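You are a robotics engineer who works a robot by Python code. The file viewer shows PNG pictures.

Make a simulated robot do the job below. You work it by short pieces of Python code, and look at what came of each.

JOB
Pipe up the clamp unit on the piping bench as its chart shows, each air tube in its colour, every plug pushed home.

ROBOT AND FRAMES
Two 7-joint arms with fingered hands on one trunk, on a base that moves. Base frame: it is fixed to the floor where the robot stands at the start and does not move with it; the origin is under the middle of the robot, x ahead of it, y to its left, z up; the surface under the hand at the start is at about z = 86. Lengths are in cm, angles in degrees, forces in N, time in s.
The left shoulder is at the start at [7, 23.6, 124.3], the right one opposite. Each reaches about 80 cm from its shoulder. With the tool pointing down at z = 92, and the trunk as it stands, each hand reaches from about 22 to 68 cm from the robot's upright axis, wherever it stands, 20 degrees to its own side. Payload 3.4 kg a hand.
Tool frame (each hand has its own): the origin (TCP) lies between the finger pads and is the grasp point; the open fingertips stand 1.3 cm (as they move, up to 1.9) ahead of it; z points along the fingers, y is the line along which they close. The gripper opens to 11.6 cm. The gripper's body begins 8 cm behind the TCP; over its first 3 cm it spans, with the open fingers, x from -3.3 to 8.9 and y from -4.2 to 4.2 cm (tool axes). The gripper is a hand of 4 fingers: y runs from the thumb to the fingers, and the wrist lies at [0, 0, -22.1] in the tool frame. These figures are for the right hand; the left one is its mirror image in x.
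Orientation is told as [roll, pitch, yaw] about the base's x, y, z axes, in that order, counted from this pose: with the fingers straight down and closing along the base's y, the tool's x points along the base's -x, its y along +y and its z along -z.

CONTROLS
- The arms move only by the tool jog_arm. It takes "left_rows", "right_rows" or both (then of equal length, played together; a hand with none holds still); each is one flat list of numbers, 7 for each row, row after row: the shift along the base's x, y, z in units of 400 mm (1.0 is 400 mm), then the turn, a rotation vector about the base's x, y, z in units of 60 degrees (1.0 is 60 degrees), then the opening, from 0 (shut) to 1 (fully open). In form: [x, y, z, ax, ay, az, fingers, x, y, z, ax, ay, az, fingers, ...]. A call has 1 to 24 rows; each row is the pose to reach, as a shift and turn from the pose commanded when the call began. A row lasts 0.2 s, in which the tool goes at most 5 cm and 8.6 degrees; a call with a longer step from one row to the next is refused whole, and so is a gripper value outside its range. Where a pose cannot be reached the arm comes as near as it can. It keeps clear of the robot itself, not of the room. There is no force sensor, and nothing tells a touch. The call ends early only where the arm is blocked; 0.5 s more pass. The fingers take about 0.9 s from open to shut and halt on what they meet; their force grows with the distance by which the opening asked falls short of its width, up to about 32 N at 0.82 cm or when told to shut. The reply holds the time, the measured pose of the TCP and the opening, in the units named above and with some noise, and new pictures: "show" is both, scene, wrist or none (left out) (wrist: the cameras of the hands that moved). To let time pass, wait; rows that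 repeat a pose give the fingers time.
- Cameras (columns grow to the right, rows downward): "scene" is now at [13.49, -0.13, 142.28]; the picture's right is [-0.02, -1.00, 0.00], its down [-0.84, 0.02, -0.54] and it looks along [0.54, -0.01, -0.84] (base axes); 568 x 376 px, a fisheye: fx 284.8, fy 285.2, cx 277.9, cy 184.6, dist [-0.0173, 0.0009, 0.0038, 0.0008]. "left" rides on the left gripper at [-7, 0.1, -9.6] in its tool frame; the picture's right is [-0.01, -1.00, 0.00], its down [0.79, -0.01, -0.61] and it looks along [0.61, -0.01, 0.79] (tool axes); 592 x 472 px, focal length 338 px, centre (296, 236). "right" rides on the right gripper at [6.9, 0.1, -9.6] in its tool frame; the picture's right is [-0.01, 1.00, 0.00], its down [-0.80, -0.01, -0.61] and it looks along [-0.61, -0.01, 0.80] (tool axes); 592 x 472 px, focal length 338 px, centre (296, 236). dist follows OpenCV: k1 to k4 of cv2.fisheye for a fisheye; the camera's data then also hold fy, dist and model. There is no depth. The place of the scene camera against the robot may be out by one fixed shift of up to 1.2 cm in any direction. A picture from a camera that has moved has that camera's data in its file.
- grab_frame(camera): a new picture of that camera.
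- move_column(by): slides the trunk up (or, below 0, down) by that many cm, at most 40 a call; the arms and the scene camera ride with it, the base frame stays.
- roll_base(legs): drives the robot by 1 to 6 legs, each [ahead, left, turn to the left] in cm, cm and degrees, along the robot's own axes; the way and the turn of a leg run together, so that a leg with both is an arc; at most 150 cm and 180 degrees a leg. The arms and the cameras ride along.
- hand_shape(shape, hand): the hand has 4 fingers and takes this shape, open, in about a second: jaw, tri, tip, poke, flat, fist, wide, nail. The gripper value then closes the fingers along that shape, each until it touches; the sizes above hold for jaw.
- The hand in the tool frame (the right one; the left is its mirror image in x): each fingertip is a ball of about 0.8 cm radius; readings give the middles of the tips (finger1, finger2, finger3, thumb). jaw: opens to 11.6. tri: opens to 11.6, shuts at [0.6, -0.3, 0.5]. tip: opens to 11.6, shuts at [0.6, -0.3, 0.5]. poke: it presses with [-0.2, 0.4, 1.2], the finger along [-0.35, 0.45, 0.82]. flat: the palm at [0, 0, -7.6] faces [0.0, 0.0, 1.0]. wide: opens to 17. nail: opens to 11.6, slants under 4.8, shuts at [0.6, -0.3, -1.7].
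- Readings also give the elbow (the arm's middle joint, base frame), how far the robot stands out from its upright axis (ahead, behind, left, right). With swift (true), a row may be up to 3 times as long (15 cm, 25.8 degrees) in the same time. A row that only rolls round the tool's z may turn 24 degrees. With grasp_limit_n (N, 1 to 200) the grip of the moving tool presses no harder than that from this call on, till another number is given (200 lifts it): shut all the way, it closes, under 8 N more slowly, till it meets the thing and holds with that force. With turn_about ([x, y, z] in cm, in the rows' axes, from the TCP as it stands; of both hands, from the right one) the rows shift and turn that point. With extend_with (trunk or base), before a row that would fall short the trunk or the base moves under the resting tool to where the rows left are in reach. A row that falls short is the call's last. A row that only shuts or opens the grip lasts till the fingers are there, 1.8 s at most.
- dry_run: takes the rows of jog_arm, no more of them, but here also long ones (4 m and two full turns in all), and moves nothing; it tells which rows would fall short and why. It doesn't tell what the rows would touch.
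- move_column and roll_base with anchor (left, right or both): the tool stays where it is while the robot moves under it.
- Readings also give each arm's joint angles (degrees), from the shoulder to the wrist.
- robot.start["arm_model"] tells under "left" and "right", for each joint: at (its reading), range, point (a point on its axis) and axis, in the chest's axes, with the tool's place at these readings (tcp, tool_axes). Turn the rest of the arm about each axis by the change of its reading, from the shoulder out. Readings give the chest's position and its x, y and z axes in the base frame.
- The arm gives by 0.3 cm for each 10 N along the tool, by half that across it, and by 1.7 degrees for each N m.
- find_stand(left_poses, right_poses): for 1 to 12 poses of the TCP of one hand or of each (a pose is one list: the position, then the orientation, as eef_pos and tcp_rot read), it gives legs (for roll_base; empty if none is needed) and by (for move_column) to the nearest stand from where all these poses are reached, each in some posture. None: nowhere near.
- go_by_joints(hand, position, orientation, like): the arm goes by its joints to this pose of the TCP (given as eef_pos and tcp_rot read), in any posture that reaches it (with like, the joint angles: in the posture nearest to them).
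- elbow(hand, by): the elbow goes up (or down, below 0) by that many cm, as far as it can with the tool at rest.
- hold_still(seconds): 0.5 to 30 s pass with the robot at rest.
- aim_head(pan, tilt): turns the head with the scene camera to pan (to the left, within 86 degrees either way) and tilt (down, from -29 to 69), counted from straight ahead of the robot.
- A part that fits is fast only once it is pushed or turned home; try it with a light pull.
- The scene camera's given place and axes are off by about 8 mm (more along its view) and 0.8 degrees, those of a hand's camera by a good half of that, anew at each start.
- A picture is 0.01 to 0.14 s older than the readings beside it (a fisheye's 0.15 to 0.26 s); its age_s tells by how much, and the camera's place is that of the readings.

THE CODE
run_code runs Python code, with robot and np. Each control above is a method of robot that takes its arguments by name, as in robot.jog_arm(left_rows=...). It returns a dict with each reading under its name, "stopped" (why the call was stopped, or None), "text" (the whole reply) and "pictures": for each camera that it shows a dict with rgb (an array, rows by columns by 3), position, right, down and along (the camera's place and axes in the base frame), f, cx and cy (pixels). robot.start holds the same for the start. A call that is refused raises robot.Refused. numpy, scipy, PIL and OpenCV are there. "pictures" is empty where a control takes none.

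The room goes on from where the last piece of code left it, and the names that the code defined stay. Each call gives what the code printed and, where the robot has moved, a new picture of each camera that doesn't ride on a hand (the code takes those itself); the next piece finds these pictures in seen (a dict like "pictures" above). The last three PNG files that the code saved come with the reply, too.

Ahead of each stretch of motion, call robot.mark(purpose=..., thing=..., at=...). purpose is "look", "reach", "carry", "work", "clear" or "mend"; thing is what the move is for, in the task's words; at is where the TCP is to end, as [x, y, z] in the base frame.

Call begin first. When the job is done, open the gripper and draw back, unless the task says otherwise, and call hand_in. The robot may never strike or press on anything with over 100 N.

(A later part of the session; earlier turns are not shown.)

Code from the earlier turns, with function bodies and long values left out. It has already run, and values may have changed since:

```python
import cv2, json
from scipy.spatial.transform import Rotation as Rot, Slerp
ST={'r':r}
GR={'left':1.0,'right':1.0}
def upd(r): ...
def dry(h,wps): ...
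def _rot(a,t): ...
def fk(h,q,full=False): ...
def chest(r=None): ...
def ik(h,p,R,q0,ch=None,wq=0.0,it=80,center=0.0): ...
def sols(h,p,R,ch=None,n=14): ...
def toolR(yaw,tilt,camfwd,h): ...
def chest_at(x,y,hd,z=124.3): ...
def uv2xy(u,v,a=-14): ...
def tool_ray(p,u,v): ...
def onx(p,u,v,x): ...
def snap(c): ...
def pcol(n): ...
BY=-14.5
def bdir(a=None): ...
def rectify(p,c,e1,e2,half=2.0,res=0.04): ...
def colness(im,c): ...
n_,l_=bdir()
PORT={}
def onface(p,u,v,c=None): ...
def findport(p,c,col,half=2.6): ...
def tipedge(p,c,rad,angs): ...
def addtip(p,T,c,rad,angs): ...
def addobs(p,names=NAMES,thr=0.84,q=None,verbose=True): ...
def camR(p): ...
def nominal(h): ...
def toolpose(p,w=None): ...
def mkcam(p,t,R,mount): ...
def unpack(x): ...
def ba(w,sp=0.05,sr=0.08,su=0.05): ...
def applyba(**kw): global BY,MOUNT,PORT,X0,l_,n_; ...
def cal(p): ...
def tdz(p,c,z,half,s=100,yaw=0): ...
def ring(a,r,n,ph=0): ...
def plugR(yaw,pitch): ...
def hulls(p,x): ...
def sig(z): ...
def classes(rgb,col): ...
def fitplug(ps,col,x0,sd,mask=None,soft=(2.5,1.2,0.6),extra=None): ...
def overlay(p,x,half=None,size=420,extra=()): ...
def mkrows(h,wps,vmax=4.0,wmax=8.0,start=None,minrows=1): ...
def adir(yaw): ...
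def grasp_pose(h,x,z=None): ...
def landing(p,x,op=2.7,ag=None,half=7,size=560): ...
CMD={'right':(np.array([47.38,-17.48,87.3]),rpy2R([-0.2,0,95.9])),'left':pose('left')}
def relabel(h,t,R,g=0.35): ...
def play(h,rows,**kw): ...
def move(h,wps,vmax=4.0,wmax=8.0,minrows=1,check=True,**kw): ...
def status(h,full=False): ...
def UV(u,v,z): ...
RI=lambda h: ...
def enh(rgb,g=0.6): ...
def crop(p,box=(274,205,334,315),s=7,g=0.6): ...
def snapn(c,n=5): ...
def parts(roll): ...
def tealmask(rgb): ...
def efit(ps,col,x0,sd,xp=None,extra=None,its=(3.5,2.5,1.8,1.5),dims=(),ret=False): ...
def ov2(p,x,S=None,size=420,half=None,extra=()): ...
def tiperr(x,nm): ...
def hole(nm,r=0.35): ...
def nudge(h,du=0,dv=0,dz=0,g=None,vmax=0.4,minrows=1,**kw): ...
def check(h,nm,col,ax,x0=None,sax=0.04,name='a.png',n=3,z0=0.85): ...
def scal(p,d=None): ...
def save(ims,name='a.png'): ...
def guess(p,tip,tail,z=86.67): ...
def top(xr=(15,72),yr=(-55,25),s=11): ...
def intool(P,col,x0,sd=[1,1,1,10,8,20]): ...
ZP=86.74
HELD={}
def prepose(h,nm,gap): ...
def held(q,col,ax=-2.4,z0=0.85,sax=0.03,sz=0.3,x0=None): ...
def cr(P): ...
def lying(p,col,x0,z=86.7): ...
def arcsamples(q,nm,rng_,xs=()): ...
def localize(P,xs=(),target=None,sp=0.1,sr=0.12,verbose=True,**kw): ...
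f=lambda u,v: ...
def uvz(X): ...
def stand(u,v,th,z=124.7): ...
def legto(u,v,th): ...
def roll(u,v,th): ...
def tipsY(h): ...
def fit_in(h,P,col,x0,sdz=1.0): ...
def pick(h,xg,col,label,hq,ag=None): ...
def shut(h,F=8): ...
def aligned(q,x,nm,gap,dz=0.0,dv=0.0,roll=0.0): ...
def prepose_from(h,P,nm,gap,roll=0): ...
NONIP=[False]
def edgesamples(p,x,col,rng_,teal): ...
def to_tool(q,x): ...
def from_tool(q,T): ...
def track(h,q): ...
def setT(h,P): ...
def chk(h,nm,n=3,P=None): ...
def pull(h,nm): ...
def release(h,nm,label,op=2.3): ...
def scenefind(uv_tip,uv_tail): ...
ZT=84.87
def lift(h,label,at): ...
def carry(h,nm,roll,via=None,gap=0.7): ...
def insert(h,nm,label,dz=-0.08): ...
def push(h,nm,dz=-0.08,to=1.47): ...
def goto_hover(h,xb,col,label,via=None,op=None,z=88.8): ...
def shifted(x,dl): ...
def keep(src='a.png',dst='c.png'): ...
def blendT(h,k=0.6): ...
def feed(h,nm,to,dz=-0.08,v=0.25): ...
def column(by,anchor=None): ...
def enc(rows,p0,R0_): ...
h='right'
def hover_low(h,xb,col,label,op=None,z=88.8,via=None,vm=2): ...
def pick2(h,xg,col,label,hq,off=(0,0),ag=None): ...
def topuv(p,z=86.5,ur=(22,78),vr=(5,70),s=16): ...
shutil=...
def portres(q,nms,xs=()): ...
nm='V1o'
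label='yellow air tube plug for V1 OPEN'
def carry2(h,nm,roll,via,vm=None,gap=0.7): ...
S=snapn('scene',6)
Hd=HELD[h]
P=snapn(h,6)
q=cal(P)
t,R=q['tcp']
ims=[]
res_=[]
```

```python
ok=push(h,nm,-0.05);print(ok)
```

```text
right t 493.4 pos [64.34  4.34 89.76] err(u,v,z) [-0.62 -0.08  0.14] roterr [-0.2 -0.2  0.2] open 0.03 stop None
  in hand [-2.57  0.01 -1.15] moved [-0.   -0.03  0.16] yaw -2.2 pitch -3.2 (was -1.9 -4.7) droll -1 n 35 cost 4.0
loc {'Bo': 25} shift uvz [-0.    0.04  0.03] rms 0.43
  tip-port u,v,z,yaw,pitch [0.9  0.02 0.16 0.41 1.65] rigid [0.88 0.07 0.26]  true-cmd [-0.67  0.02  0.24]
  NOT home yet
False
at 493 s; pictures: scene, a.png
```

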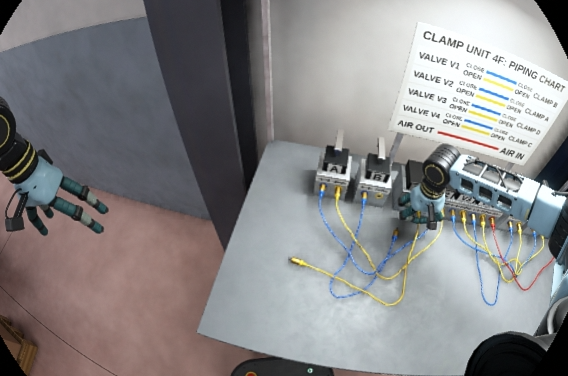

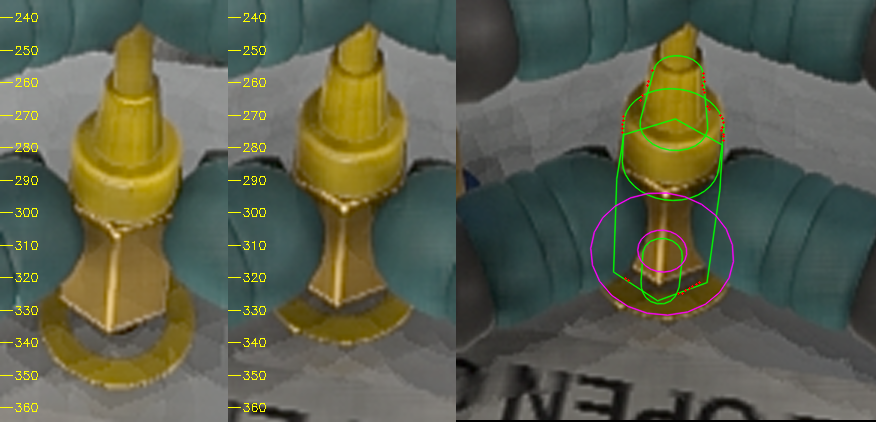

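```python
robot.mark(purpose="mend",thing=label,at=(CMD[h][0]-n_*0.6-[0,0,0.4]).tolist())
q=Hd['q'];Tgood=res_[1][1]
# nominal deep grip: same roll, nearly level
Rfix=Rot.from_euler('y',-2.2,degrees=True).as_matrix()
for sgn in (1,-1):
    Rr=Rot.from_euler('y',sgn*2.2,degrees=True).as_matrix()@Tgood[1]
    print(sgn,-np.degrees(Rr[2,0]))
    if abs(-np.degrees(Rr[2,0])+2.5)<1: T0=(np.array([-2.42,0.02,-1.68]),Rr)
p,R=aligned(q,from_tool(q,T0),nm,-0.83,dz=0,roll=-8)
off=-0.09*n_-0.03*l_+np.array([0,0,-0.04]);pc=p-off
print('cmd now',uvz(CMD[h][0]),'new',uvz(pc),'true now',uvz(q['tcp'][0]))
nudge(h,-0.55,0,0,vmax=0.3)
move(h,[(CMD[h][0],None,1.75/11.6)],minrows=2,check=False)
move(h,[(pc,R,None)],vmax=0.35,wmax=2,check=False);status(h)
P=snapn(h,4);q0=cal(P);Hd['T']=T0;Hd['ax']=-2.42
x0=from_tool(q0,T0);q=localize(P,[x0],nm)
x,info,SS=efit([q],'y',np.r_[PORT[nm]+n_*(0.83-2.0),BY,0,x0[5]],[.3,.1,.1,3,3,10],xp=np.r_[PORT[nm]+n_*(0.83-2.0),BY,0,x0[5]],ret=True)
print('tip',tiperr(x,nm),'in tool',to_tool(q,x)[0],info['n'],info['cost'],np.round(tipsY(h),2))
save([cr(P),ov2(q,x,SS[0],size=420,half=70,extra=[hole(nm),hole(nm,1.02)])])
```

```text
1 -6.875174860680136
-1 -2.493557754082649
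cmd now [61.75 20.62 89.62] new [61.22 20.61 89.38] true now [61.08 20.64 89.86]
right t 496.7 pos [64.32  4.34 89.28] err(u,v,z) [-0.11 -0.08 -0.1 ] roterr [-0.3 -0.2 -0.2] open 1.74 stop None
loc {'V1c': 21, 'V1o': 17} shift uvz [0.06 0.05 0.09] rms 0.37
tip [ 0.73 -0.    0.09  0.94  4.17] in tool [-2.33  0.05 -1.53] 111 16.5 [ 1.73  1.77 -1.71]
at 497 s; pictures: scene, a.png
```

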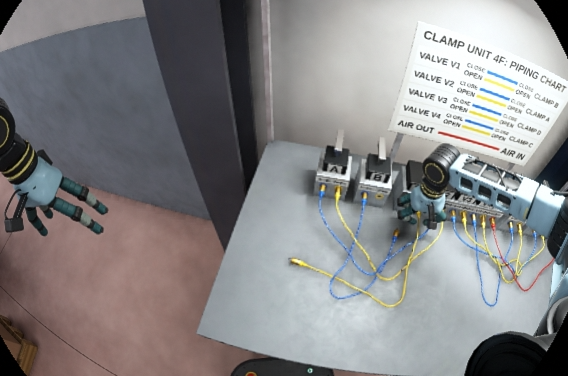

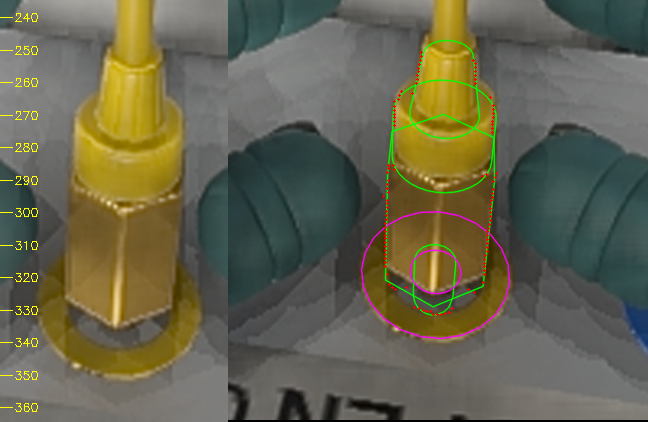

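```python
ims=[];out=[]
def mouth(xx):
    a=plugR(xx[3],xx[4])[:,0];s=((PORT[nm]+n_*0.25-xx[:3])@n_)/(a@n_);m=xx[:3]+a*s-PORT[nm];return np.array([m@l_/0.04,(m[2]+0.02)/0.04])
for dep,pt in [(0.8,5),(0.6,8),(0.45,8),(0.6,12)]:
    a=plugR(BY,pt)[:,0];xs=np.r_[PORT[nm]+n_*0.25+a*(dep-0.25-2.0),BY,pt,x[5]]
    x1,info,SS=efit([q],'y',xs,[.5,.5,.5,5,8,10],extra=mouth,its=(2.5,1.8,1.3),ret=True)
    print(tiperr(x1,nm),'in tool',to_tool(q,x1)[0],info['n'],info['cost']);out.append(x1)
    ims.append(ov2(q,x1,SS[0],size=340,half=55))
save(ims,'a.png')
```

```text
[ 0.7  -0.    0.06  0.89  5.71] in tool [-2.3   0.06 -1.45] 139 23.9
[ 0.61  0.   -0.    0.86  3.98] in tool [-2.21  0.07 -1.46] 149 25.4
[ 0.38  0.   -0.02  0.54  1.81] in tool [-1.98  0.08 -1.53] 115 18.5
[0.66 0.01 0.05 1.17 7.4 ] in tool [-2.26  0.08 -1.38] 135 19.9
at 497 s; pictures: a.png
```

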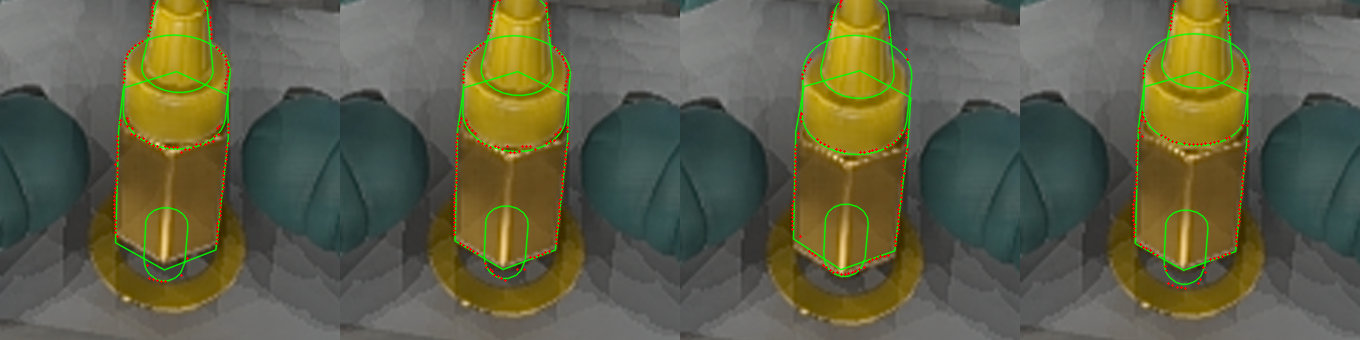

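```python
t,R=q['tcp'];xc=(out[1]+out[3])/2
Rn=Rot.from_rotvec(n_*np.radians(-3)).as_matrix()@R
print('left finger dir z (should be more negative)',(R@[0,1,0])[2],(Rn@[0,1,0])[2])
pt=xc[:3]-Rn@np.array([-2.38,0.02,-1.72])
D=Rn@R.T
move(h,[(CMD[h][0]+(pt-t),D@CMD[h][1],None)],vmax=0.25,wmax=2,check=False);status(h)
upd(robot.jog_arm(right_rows=[0,0,0,0,0,0,0]*4,grasp_limit_n=14));GR[h]=0;print(np.round(tipsY(h),2))
P=snapn(h,4);q0=cal(P);q=localize(P,[xc],nm);ims=[];out2=[]
for dep,pt_ in [(0.6,5),(0.7,3),(0.5,7)]:
    a=plugR(BY,pt_)[:,0];xs=np.r_[PORT[nm]+n_*0.25+a*(dep-0.25-2.0),BY,pt_,xc[5]]
    NONIP[0]=True;x1,info,SS=efit([q],'y',xs,[.5,.5,.5,5,8,10],extra=mouth,its=(2.5,1.8,1.3),ret=True);NONIP[0]=False
    print(tiperr(x1,nm),'in tool',to_tool(q,x1)[0],round(x1[5]),info['n'],info['cost']);out2.append(x1)
    ims.append(ov2(q,x1,SS[0],size=390,half=60))
save([cr(P)]+ims,'a.png')
```

```text
left finger dir z (should be more negative) -0.1427896431266936 -0.19436685526839856
right t 497.8 pos [64.23  4.3  89.1 ] err(u,v,z) [-0.06 -0.05  0.01] roterr [-0.4 -0.3  0. ] open 1.74 stop None
[ 1.32  0.6  -1.78]
loc {'V1c': 37, 'V1o': 20} shift uvz [0.02 0.02 0.06] rms 0.3
[ 0.67  0.   -0.06  0.2   2.66] in tool [-2.39 -0.03 -1.8 ] -34 109 21.0
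[ 0.67  0.   -0.06  0.21  2.65] in tool [-2.39 -0.03 -1.8 ] -34 109 20.8
[ 0.68  0.   -0.02  0.37  4.79] in tool [-2.4  -0.03 -1.77] -34 98 20.1
at 499 s; pictures: scene, a.png
```

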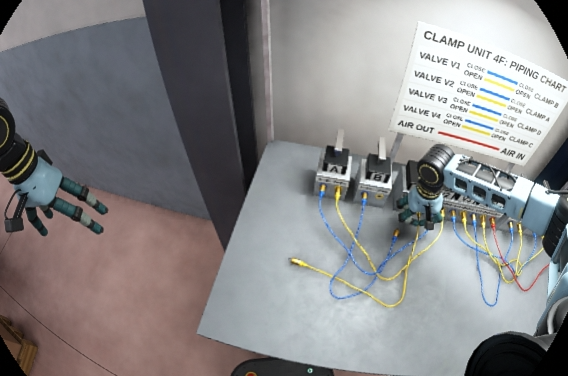

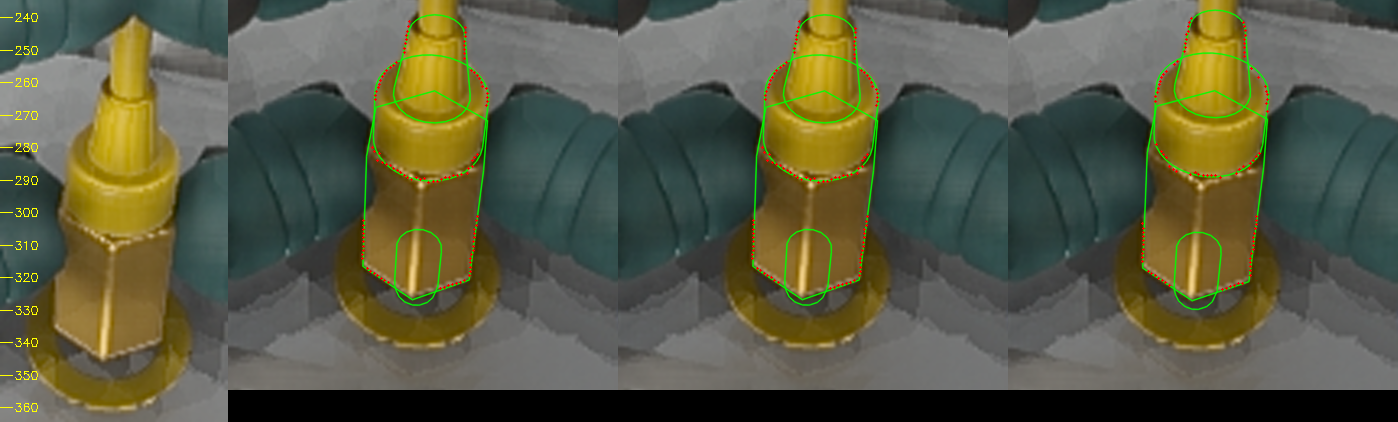

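```python
x1=out2[0];Hd['T']=to_tool(q,x1);Hd['ax']=Hd['T'][0][0];Hd['q']=q;Hd['x']=x1;Hd['P']=P
t,R=q['tcp'];e=tiperr(x1,nm);a=plugR(x1[3],x1[4])[:,0];D=Rot.from_rotvec(np.cross(a,n_)*0.9).as_matrix();tip=x1[:3]+2*a
c=CMD[h][0]+(D-np.eye(3))@(t-tip)
robot.mark(purpose="work",thing=label,at=(c+n_*0.45).tolist())
move(h,[(c+n_*0.15,D@CMD[h][1],None),(c+n_*(1.72-e[0]),None,None)],vmax=0.18,wmax=1.5,check=False);status(h);chk(h,nm);print(np.round(tipsY(h),2))
```

```text
right t 501.3 pos [64.73  4.14 89.28] err(u,v,z) [-0.51 -0.09  0.  ] roterr [-0.6 -0.3 -0.3] open 0.01 stop None
  in hand [-2.39 -0.01 -1.71] moved [-0.    0.02  0.09] yaw -1.8 pitch -1.4 (was -2.3 -0.1) droll 1 n 96 cost 16.6
no ports
  tip-port u,v,z,yaw,pitch [ 1.17 -0.05 -0.11  0.   -1.01] rigid [ 1.17 -0.06  0.03]  true-cmd [-0.63 -0.07  0.07]
[ 1.32  0.6  -1.78]
at 501 s; pictures: scene, a.png
```

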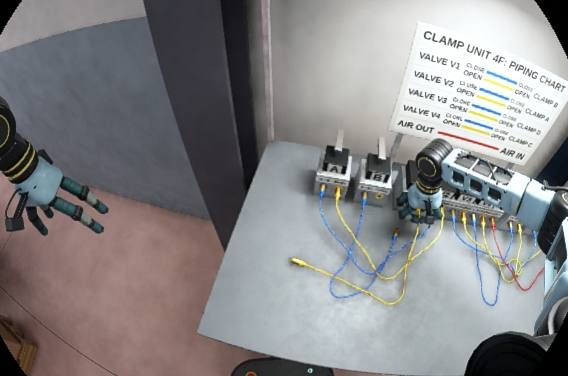

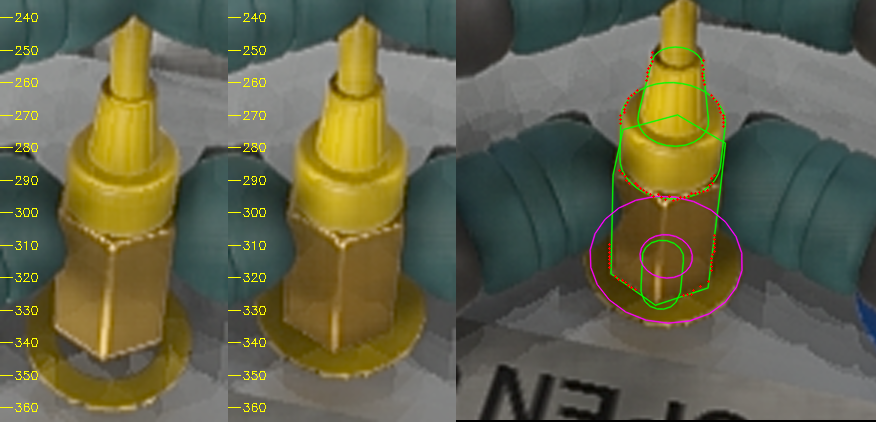

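```python
nudge(h,-0.8,0,0,vmax=0.27);chk(h,nm);print(HELD[h]['e'])
P=HELD[h]['P'];save([cv2.resize(P['rgb'],None,fx=1.5,fy=1.5)],'b.png')
hq=cal(P);xb,S_=lying(hq,'b',np.r_[UV(57.3,25.9,86.7),BY-13,0,0]);print(uvz(xb[:3]),xb[3]-BY);save([landing(hq,xb,2.3,-0.5,half=9,size=540),ov2(hq,xb,S_)],'c.png')
```

```text
in hand [-2.4  -0.02 -1.81] moved [-0.    0.02 -0.01] yaw -1.8 pitch -1.2 (was -2.3 -0.1) droll 4 n 101 cost 21.8
loc {'V1c': 15} shift uvz [-0.03  0.02 -0.04] rms 0.45
  tip-port u,v,z,yaw,pitch [ 1.07  0.   -0.07 -0.   -0.81] rigid [ 1.07 -0.02 -0.03]  true-cmd [ 0.07 -0.03  0.  ]
[ 1.07  0.   -0.03]
lying [ 61.71  10.65  86.66 -28.67   1.17  11.32] 276 43.3
[56.98 25.98 86.66] -13.95128727212129
at 502 s; pictures: scene, a.png, b.png, c.png
```

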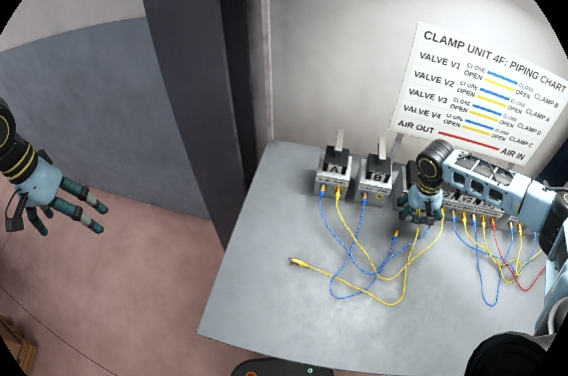

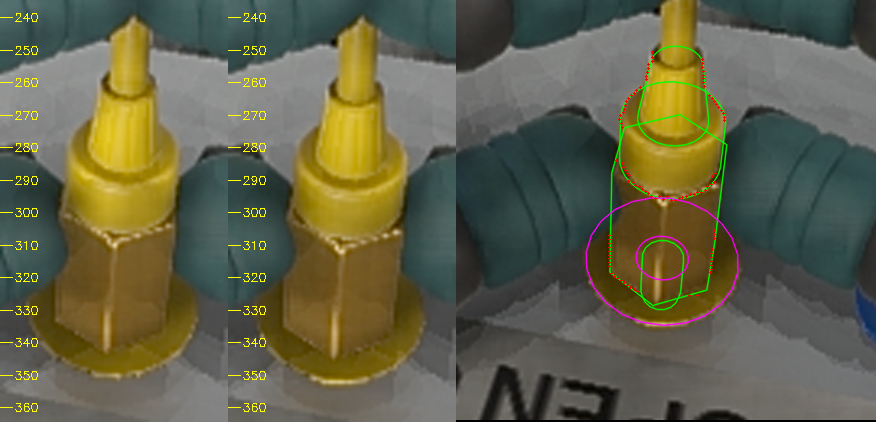

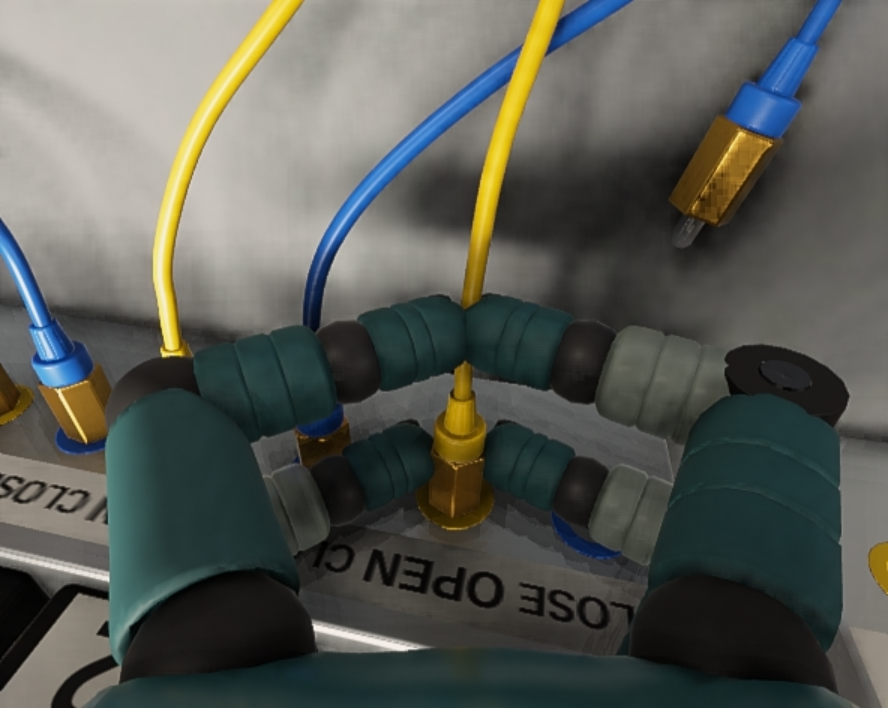

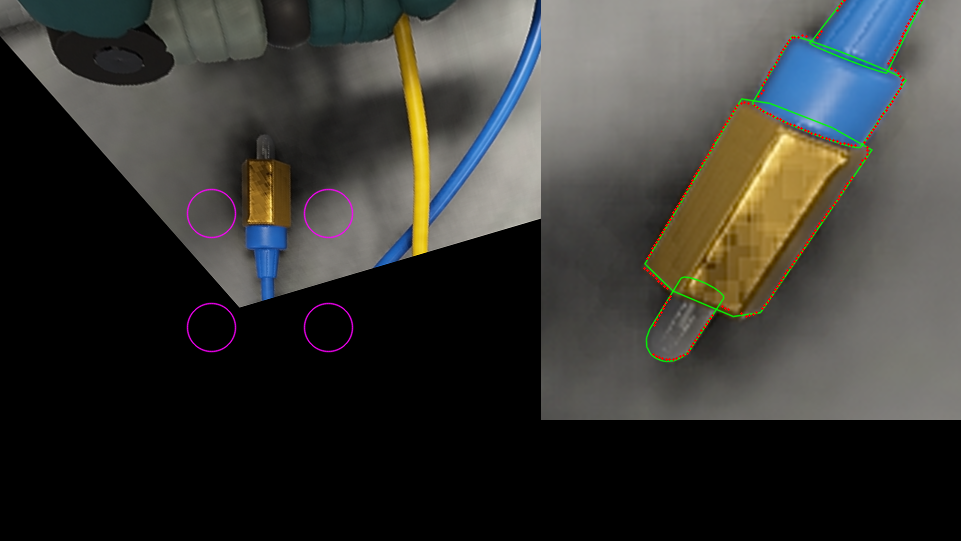

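```python
via=release(h,nm,label,op=2.0)
col='b';nm='V1c';label='blue air tube plug for V1 CLOSE'
via=[(via[0][0],None,2.0/11.6),(UV(58,24.5,92.3),RI(h),2.1/11.6)]
hq,xg=hover_low(h,xb,col,label,via=via,z=90.3,vm=2);print(uvz(xg[:3]),xg[3]-BY)
S=snapn('scene',6);save([topuv(scal(S),86.5,(28,68),(2,66),20)],'c.png');H1=snapn(h,3);save([cv2.resize(H1['rgb'],None,fx=1.5,fy=1.5)],'a.png')
```

```text
right t 505.6 pos [59.49 11.93 90.37] err(u,v,z) [-0.1   0.08  0.07] roterr [-0.5 -0.2 -0.1] open 2.05 stop None
lying [ 61.76  10.58  86.66 -28.29  -0.8    5.07] 137 15.8
[57.05 25.92 86.66] -13.574541380521458
at 506 s; pictures: scene, b.png, c.png, a.png
```

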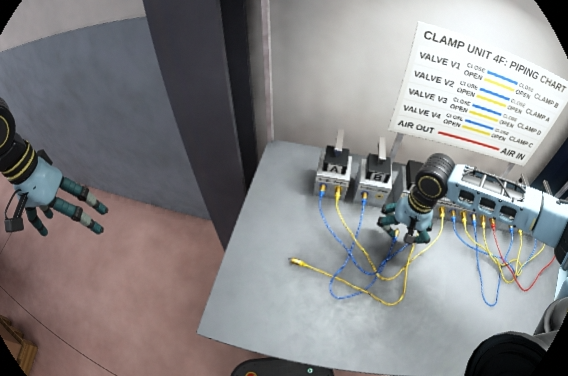

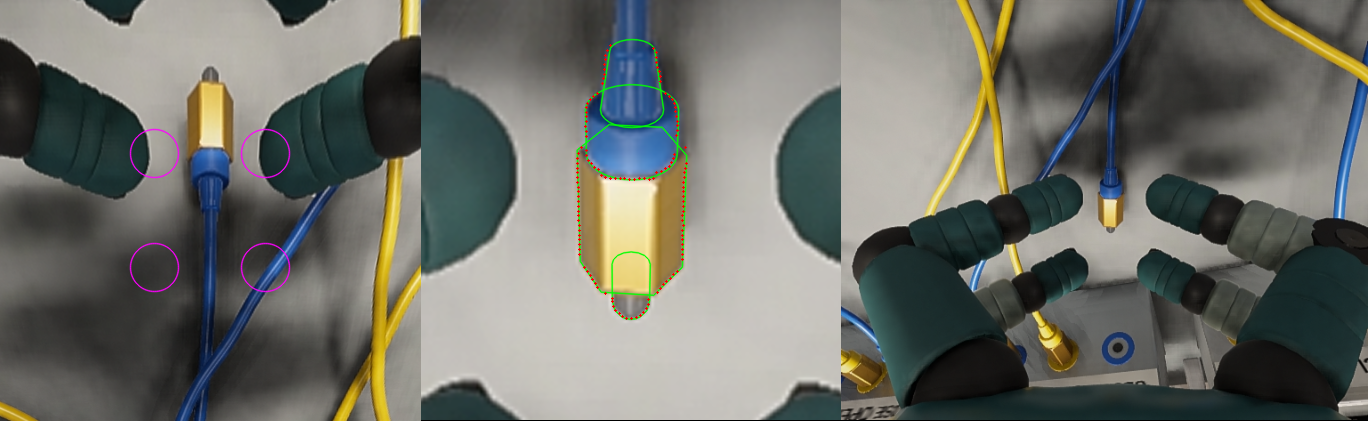

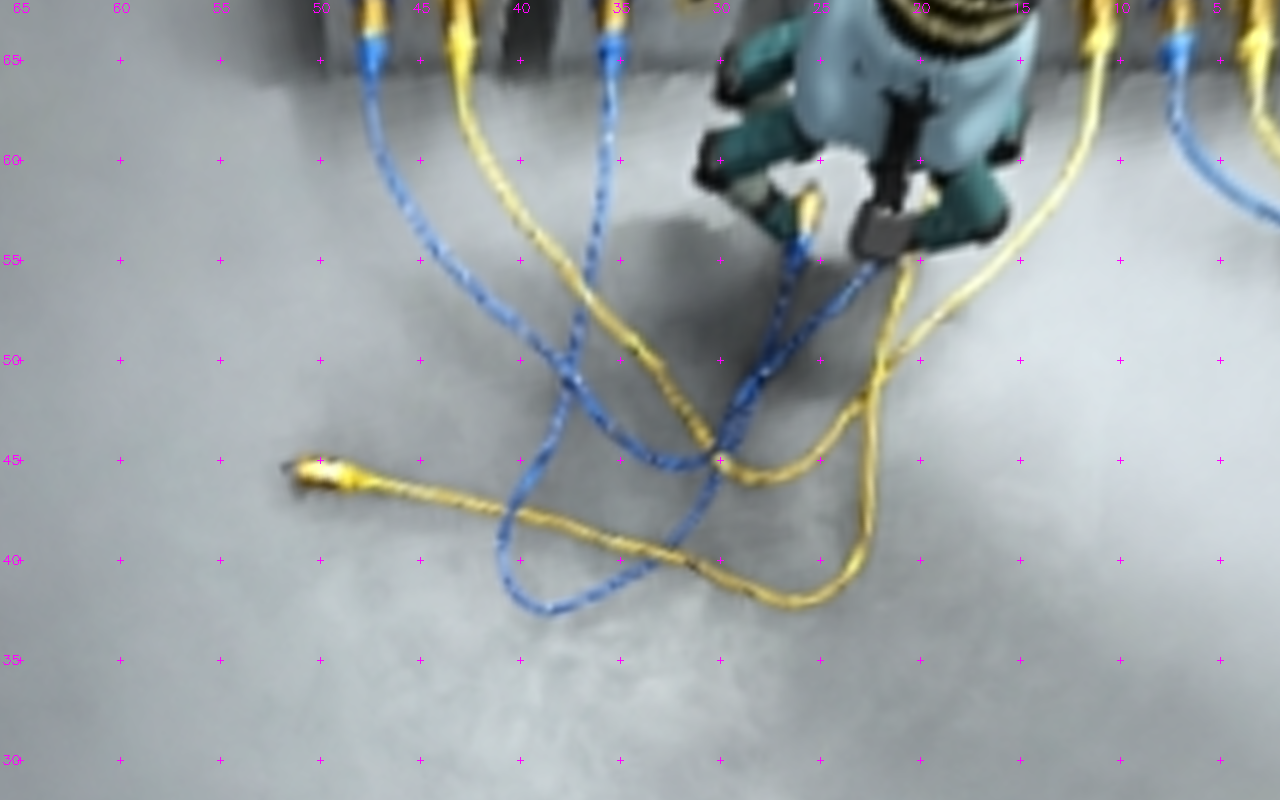

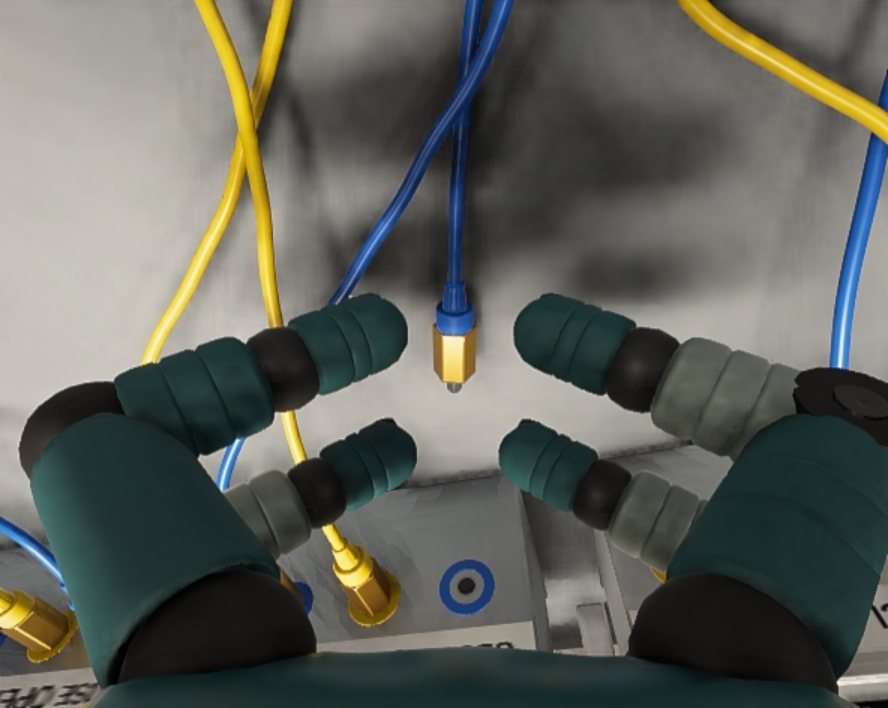

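```python
relabel(h,*hq['tcp'],0.7)
p,R=grasp_pose(h,xg,ZT);a=adir(xg[3]);F=p+a*1.9
yw=xg[3]-12;p1=F+a*0.5-adir(yw)*1.9;R1=toolR(yw,0,False,h)
robot.mark(purpose="reach",thing=label,at=p.tolist())
move(h,[(p1+[0,0,3.6],R1,None),(p1+[0,0,1.2],R1,None),(p1+[0,0,0.5],R1,None),(p+[0,0,0.3],R,None),(p,R,None)],vmax=[1.0,0.9,0.6,0.4,0.4],wmax=5);status(h)
G0=snap(h);x0,l0,i0=fit_in(h,G0,col,np.r_[xg[:2],ZP,xg[3],0,xg[5]],0.15)
print('  landed: plug in tool',l0,'roll',round(x0[5]),'tips',np.round(tipsY(h),2),ST['r']['right_fingertips'])
HELD[h]=dict(col=col,G0=G0,x0=x0,l0=l0,sg=1);save([cv2.resize(G0['rgb'],None,fx=1.8,fy=1.8)],'a.png')
```

```text
right t 508.0 pos [59.72 11.79 85.13] err(u,v,z) [0.1  0.08 0.26] roterr [-0.2 -0.2 -0.2] open 2.12 stop None
  landed: plug in tool [-2.38 -0.06 -1.6 ] roll 5 tips [ 1.81  1.81 -1.79] [[1.9, 1.79, -1.77], [-1.99, 1.82, -1.76], [-1.9, -1.8, -1.82], [1.95, -1.82, -1.82]]
at 508 s; pictures: scene, a.png
```

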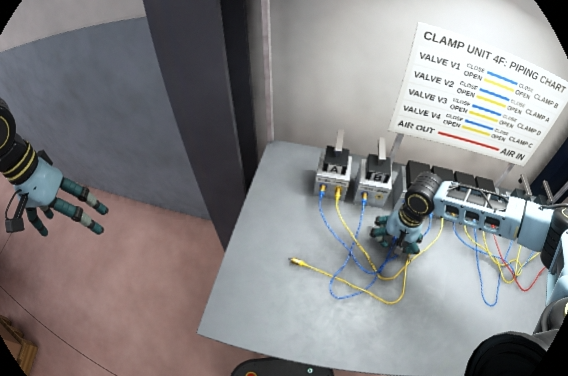

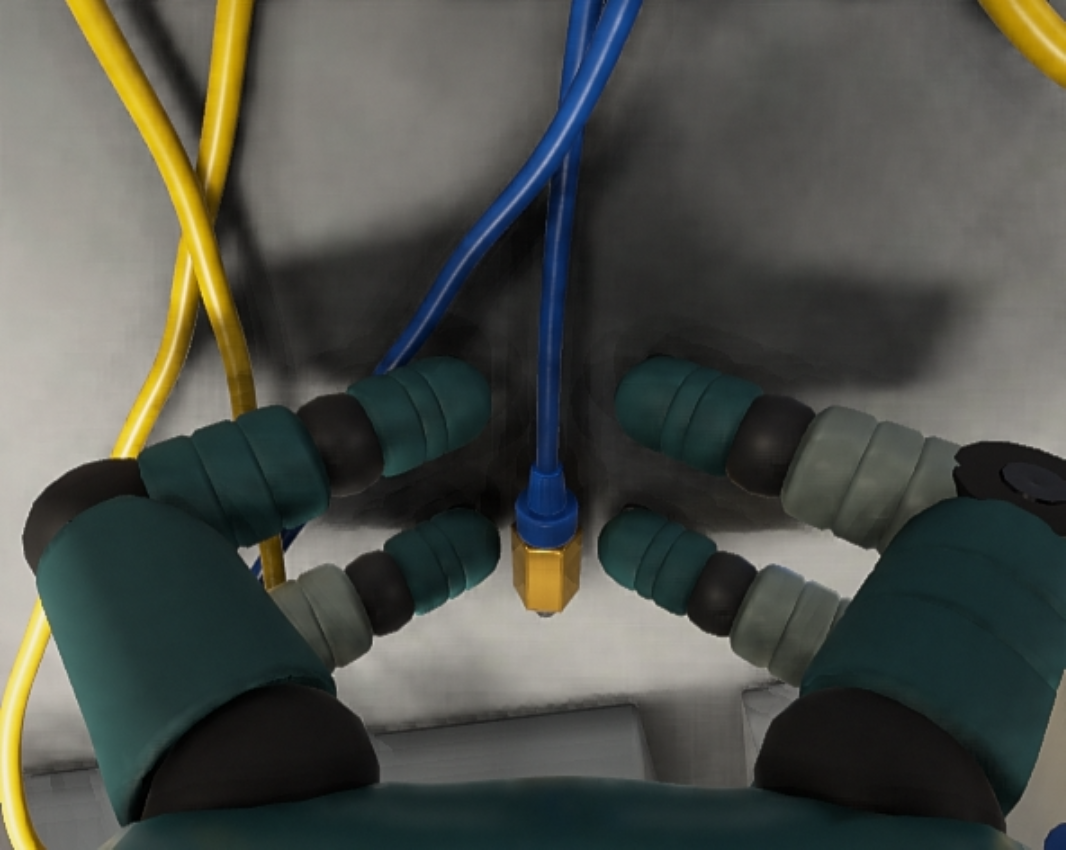

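```python
shut(h);d=lift(h,label,PORT[nm]-n_*3.3)
if d<0.28:
    shutil.copy('a.png','c.png')
    Hd=HELD[h];q=cal(Hd['G2']);p,R=aligned(q,from_tool(q,Hd['T']),nm,0.7,dz=-0.03,roll=-8);c=CMD[h][0]
    move(h,[(c+[0,0,2.6],None,None),(p-n_*3.4+[0,0,0.6],R,None),(p-n_*1.5+[0,0,0.1],None,None),(p,None,None)],vmax=[1.6,1.6,1.6,1.0],grasp_limit_n=14);status(h);Hd.pop('P',None);chk(h,nm)
    save([cv2.resize(HELD[h]['P']['rgb'],None,fx=1.5,fy=1.5)],'b.png')
```

```text
shut: plug in tool [-2.35 -0.02 -1.71] roll 1 tips [ 1.28  0.68 -1.78] open 0.23
held: tool [-2.37 -0.02 -1.63] dyaw -1.1 dpitch -2.0 roll 0 n 103 cost 18.4
  lifted: tips [ 1.28  0.62 -1.78] d 0.14
right t 513.5 pos [63.83  8.27 89.26] err(u,v,z) [-0.   -0.05 -0.11] roterr [-0.2  0.2 -0.2] open 0.16 stop None
  in hand [-2.37 -0.02 -1.65] moved [-0.01 -0.   -0.02] yaw -1.1 pitch -3.2 (was -1.1 -2.0) droll -1 n 93 cost 18.9
loc {'V1c': 58} shift uvz [ 0.18  0.03 -0.03] rms 0.21
  tip-port u,v,z,yaw,pitch [-0.55 -0.03 -0.19 -0.27 -1.44] rigid [-0.56 -0.03 -0.17]  true-cmd [ 0.14 -0.02 -0.12]
at 514 s; pictures: scene, c.png, a.png, b.png
```

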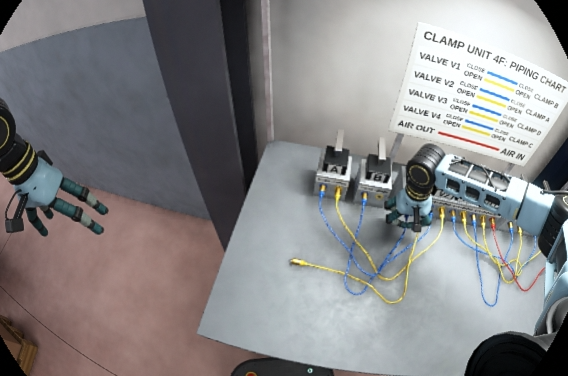

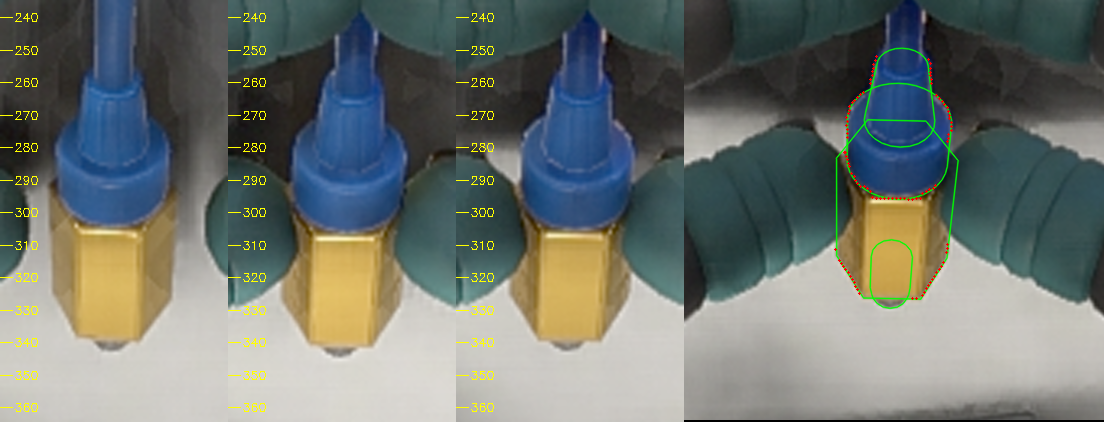

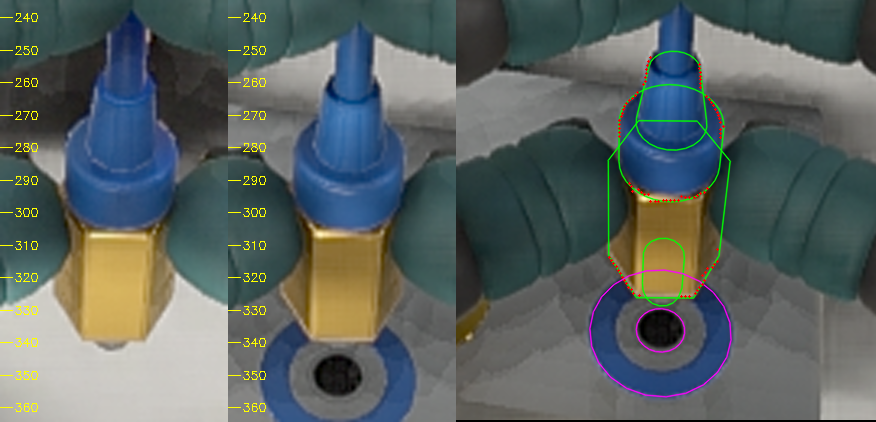

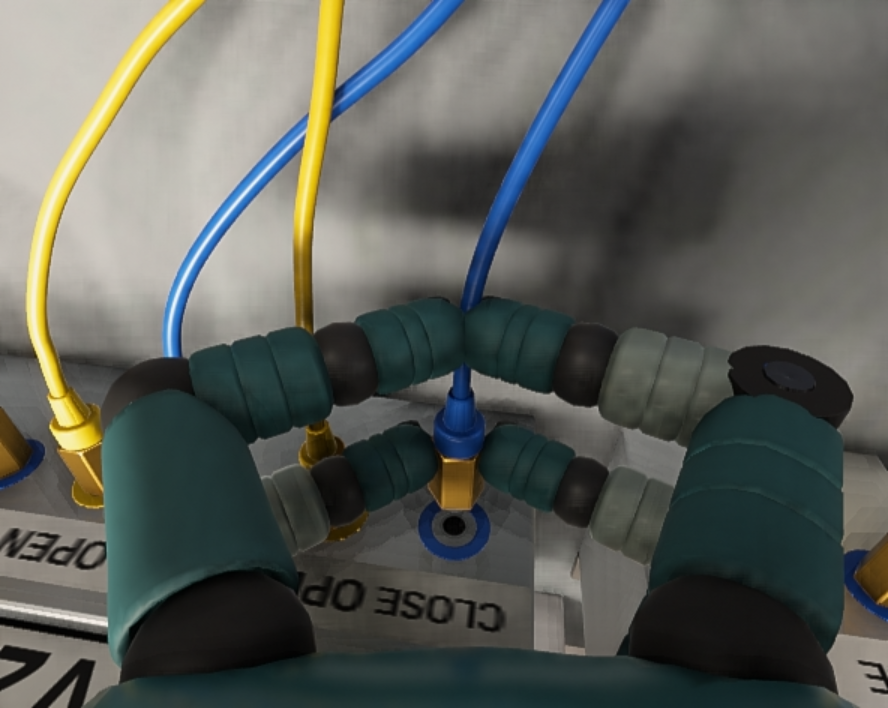

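```python
chk(h,nm,n=4)
def insert2(h,nm,label,dz=-0.08,to=1.62):
    Hd=HELD[h];robot.mark(purpose="work",thing=label,at=(CMD[h][0]+n_*(1.1-Hd['e'][0])).tolist())
    lag0=(Hd['q']['tcp'][0]-CMD[h][0])@n_
    feed(h,nm,0.35,dz=dz);chk(h,nm)
    T=to_tool(Hd['q'],Hd['x']);lag=(Hd['q']['tcp'][0]-CMD[h][0])@n_
    dp=np.degrees(T[1][2,0]-Hd['T'][1][2,0]);dy=np.degrees(T[1][1,0]-Hd['T'][1][1,0])
    if abs(dp)>4.5 or abs(dy)>3.5 or lag-lag0<-0.25 or np.abs(T[0]-Hd['T'][0]).max()>0.15: print('  HOLD: check entry',round(dp,1),round(dy,1),round(lag-lag0,2));return False
    e=Hd['e'];c=CMD[h][0]-l_*e[1]*0.7+[0,0,(dz-e[2])*0.8];lag=min(0,lag)
    move(h,[(c+n_*0.2,None,None),(c+n_*(to-e[0]+lag*0.5),None,None)],vmax=0.18,check=False);status(h);chk(h,nm)
    if Hd['e'][0]<1.0: print('  NOT home yet');return False
    e0=Hd['e'][0];nudge(h,-(0.58+to-1.47),0,0,vmax=0.25);chk(h,nm);ok=Hd['e'][0]>e0-0.17 and Hd['e'][0]>0.93;print('  pull test',ok);return ok
ok=insert2(h,nm,label);print(ok)
S=snapn('scene',6);save([topuv(scal(S),86.5,(28,68),(2,66),20)],'c.png')
```

```text
in hand [-2.37 -0.02 -1.65] moved [-0.01 -0.   -0.02] yaw -1.1 pitch -3.3 (was -1.1 -2.0) droll -1 n 93 cost 18.7
loc {'V1c': 58} shift uvz [ 0.18  0.03 -0.03] rms 0.22
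  tip-port u,v,z,yaw,pitch [-0.55 -0.03 -0.19 -0.31 -1.48] rigid [-0.55 -0.03 -0.17]  true-cmd [ 0.14 -0.02 -0.12]
right t 515.1 pos [64.71  8.08 89.39] err(u,v,z) [-0.03 -0.02 -0.01] roterr [ 0.2  0.  -0.3] open 0.16 stop None
  in hand [-2.37  0.01 -1.63] moved [-0.    0.03  0.01] yaw -0.3 pitch -4.1 (was -1.1 -2.8) droll -1 n 87 cost 16.0
loc {'V1c': 32} shift uvz [ 0.01  0.02 -0.06] rms 0.19
  tip-port u,v,z,yaw,pitch [ 0.17 -0.01 -0.03  0.49 -1.43] rigid [ 0.17 -0.05  0.03]  true-cmd [-0.04 -0.05 -0.02]
right t 517.4 pos [65.72  7.86 89.39] err(u,v,z) [-0.43  0.02  0.08] roterr [-0.1 -0.4 -0.2] open 0.15 stop None
  in hand [-2.37 -0.02 -1.58] moved [ 0.   -0.01  0.06] yaw -1.6 pitch -4.1 (was -1.1 -2.8) droll -1 n 91 cost 18.7
no ports
  tip-port u,v,z,yaw,pitch [ 1.13 -0.01 -0.   -0.8  -0.69] rigid [1.13 0.03 0.1 ]  true-cmd [-0.5   0.02  0.1 ]
  in hand [-2.37 -0.02 -1.67] moved [-0.   -0.01 -0.02] yaw -1.2 pitch -4.3 (was -1.1 -2.8) droll -0 n 87 cost 18.8
no ports
  tip-port u,v,z,yaw,pitch [ 1.01  0.04 -0.02 -0.5  -1.12] rigid [1.01 0.06 0.01]  true-cmd [0.11 0.06 0.03]
  pull test True
True
at 519 s; pictures: scene, a.png, c.png
```

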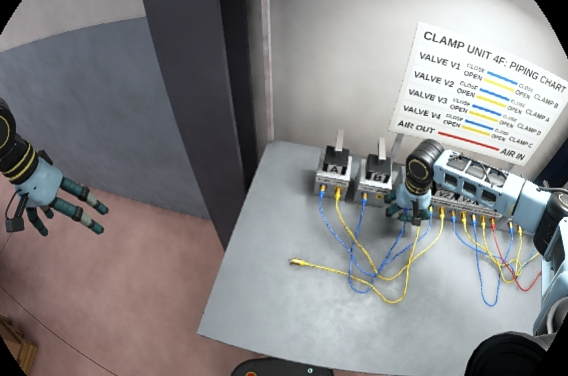

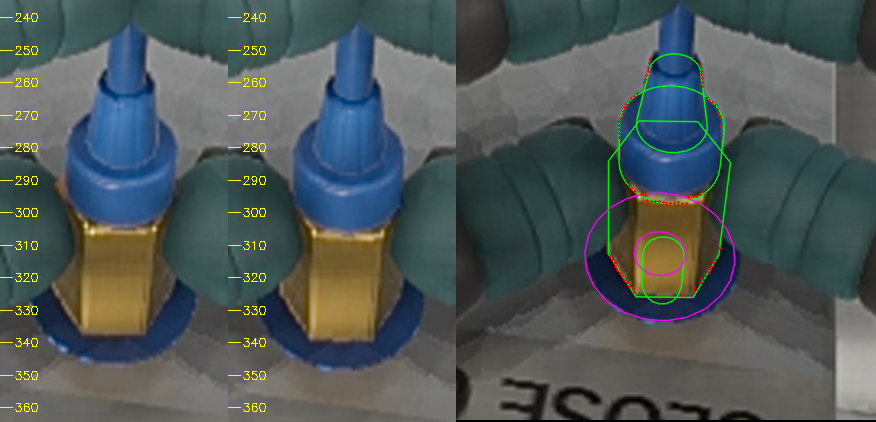

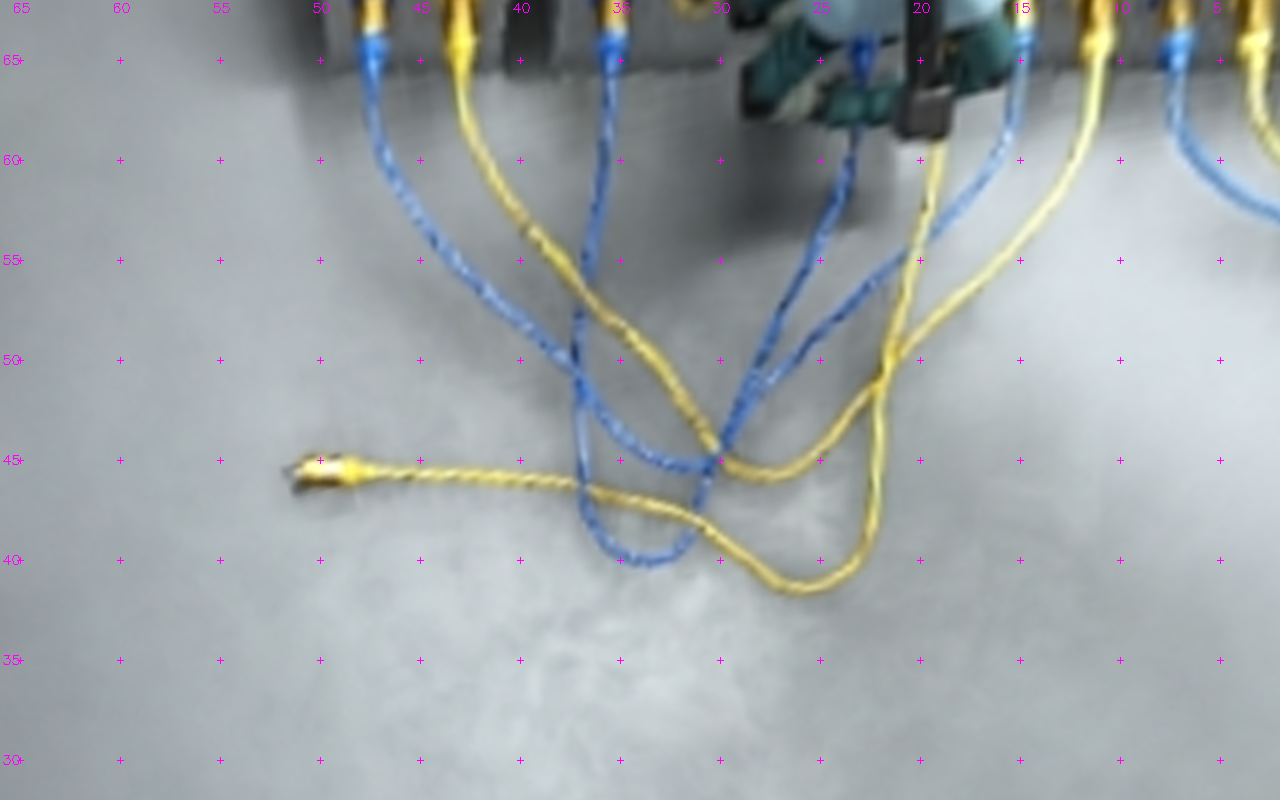

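```python
via=release(h,nm,label)
col='y';nm='Bo';label='yellow air tube plug for clamp B OPEN'
xb=np.r_[UV(44.9,49.8,86.7),BY+89,0,0]
via+=[(UV(55,30,93.8),toolR(BY+22,0,False,h),None),(UV(47,43,93),toolR(BY+72,0,False,h),None)]
hq,xg=goto_hover(h,xb,col,label,via=via);print(uvz(xg[:3]),xg[3]-BY)
```

```text
right t 524.3 pos [55.32 34.35 88.68] err(u,v,z) [-0.08 -0.07 -0.12] roterr [-0.1  0.1 -0.2] open 2.38 stop None
lying [55.67 36.81 86.66 74.31 -0.61 -6.97] 138 25.0
[44.49 49.75 86.66] 89.02336703828387
at 524 s; pictures: scene, b.png
```

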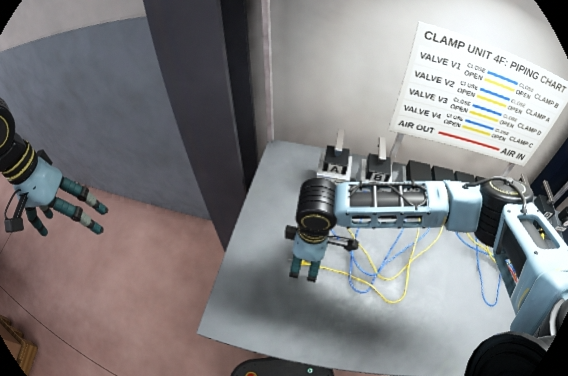

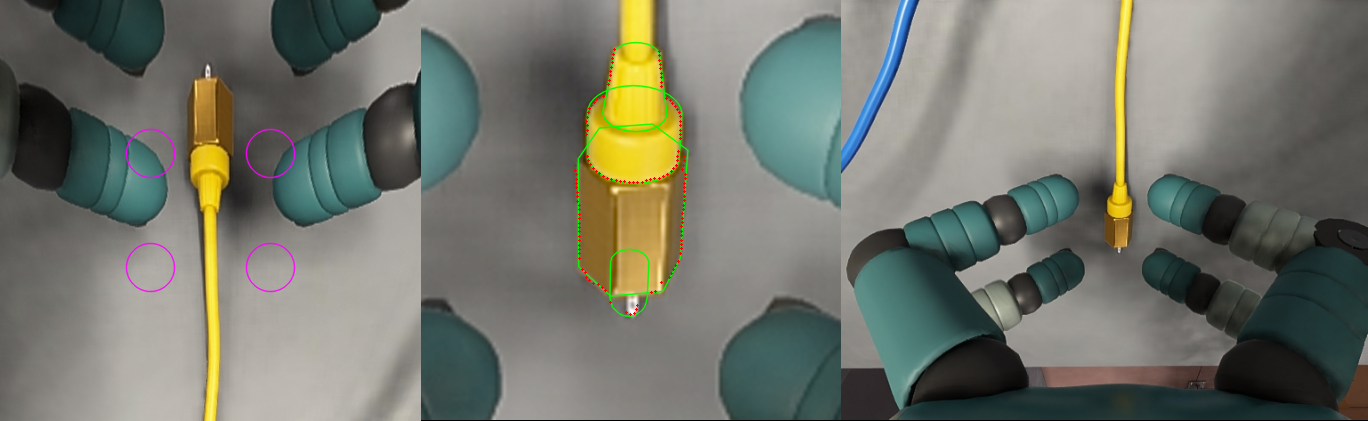

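```python
d=9
if pick(h,xg,col,label,hq): d=lift(h,label,PORT[nm]-n_*3.3)
if d<0.27:
    shutil.copy('a.png','c.png')
    carry2(h,nm,5,[(UV(45.5,50.5,89),toolR(BY+84,0,False,h),None),(UV(49.5,50.5,91.5),toolR(BY+62,0,False,h),None),(UV(54,44,92.5),toolR(BY+28,0,False,h),None),(UV(55,35,92.3),toolR(BY+3,0,False,h),None)],vm=[2,3,3,3])
    save([cv2.resize(HELD[h]['P']['rgb'],None,fx=1.5,fy=1.5)],'b.png')
```

```text
right t 525.7 pos [55.07 34.37 85.11] err(u,v,z) [ 0.08 -0.07  0.24] roterr [-0.1  0.  -0.2] open 2.4 stop None
  landed: plug in tool [-2.5   0.   -1.54] roll 0 tips [ 2.04  1.97 -1.79]
  shut: plug in tool [-2.58 -0.   -1.56] roll -4 tips [ 1.42  0.71 -1.8 ] open 0.24
held: tool [-2.54 -0.01 -1.55] dyaw -1.3 dpitch -0.7 roll -2 n 103 cost 19.4
  lifted: tips [ 1.32  0.68 -1.81] d 0.26
right t 533.7 pos [65.79 16.12 89.31] err(u,v,z) [ 0.11  0.   -0.17] roterr [-0.5 -0.1 -0. ] open 0.14 stop None
  in hand [-2.54 -0.01 -1.58] moved [ 0.01 -0.01 -0.03] yaw -1.4 pitch -2.3 (was -1.3 -0.7) droll -1 n 89 cost 18.8
loc {'Bo': 56} shift uvz [0.11 0.09 0.01] rms 0.29
  tip-port u,v,z,yaw,pitch [-0.54  0.02 -0.09  0.01 -1.42] rigid [-0.53  0.02 -0.06]  true-cmd [ 0.18  0.01 -0.04]
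at 534 s; pictures: scene, c.png, a.png, b.png
```

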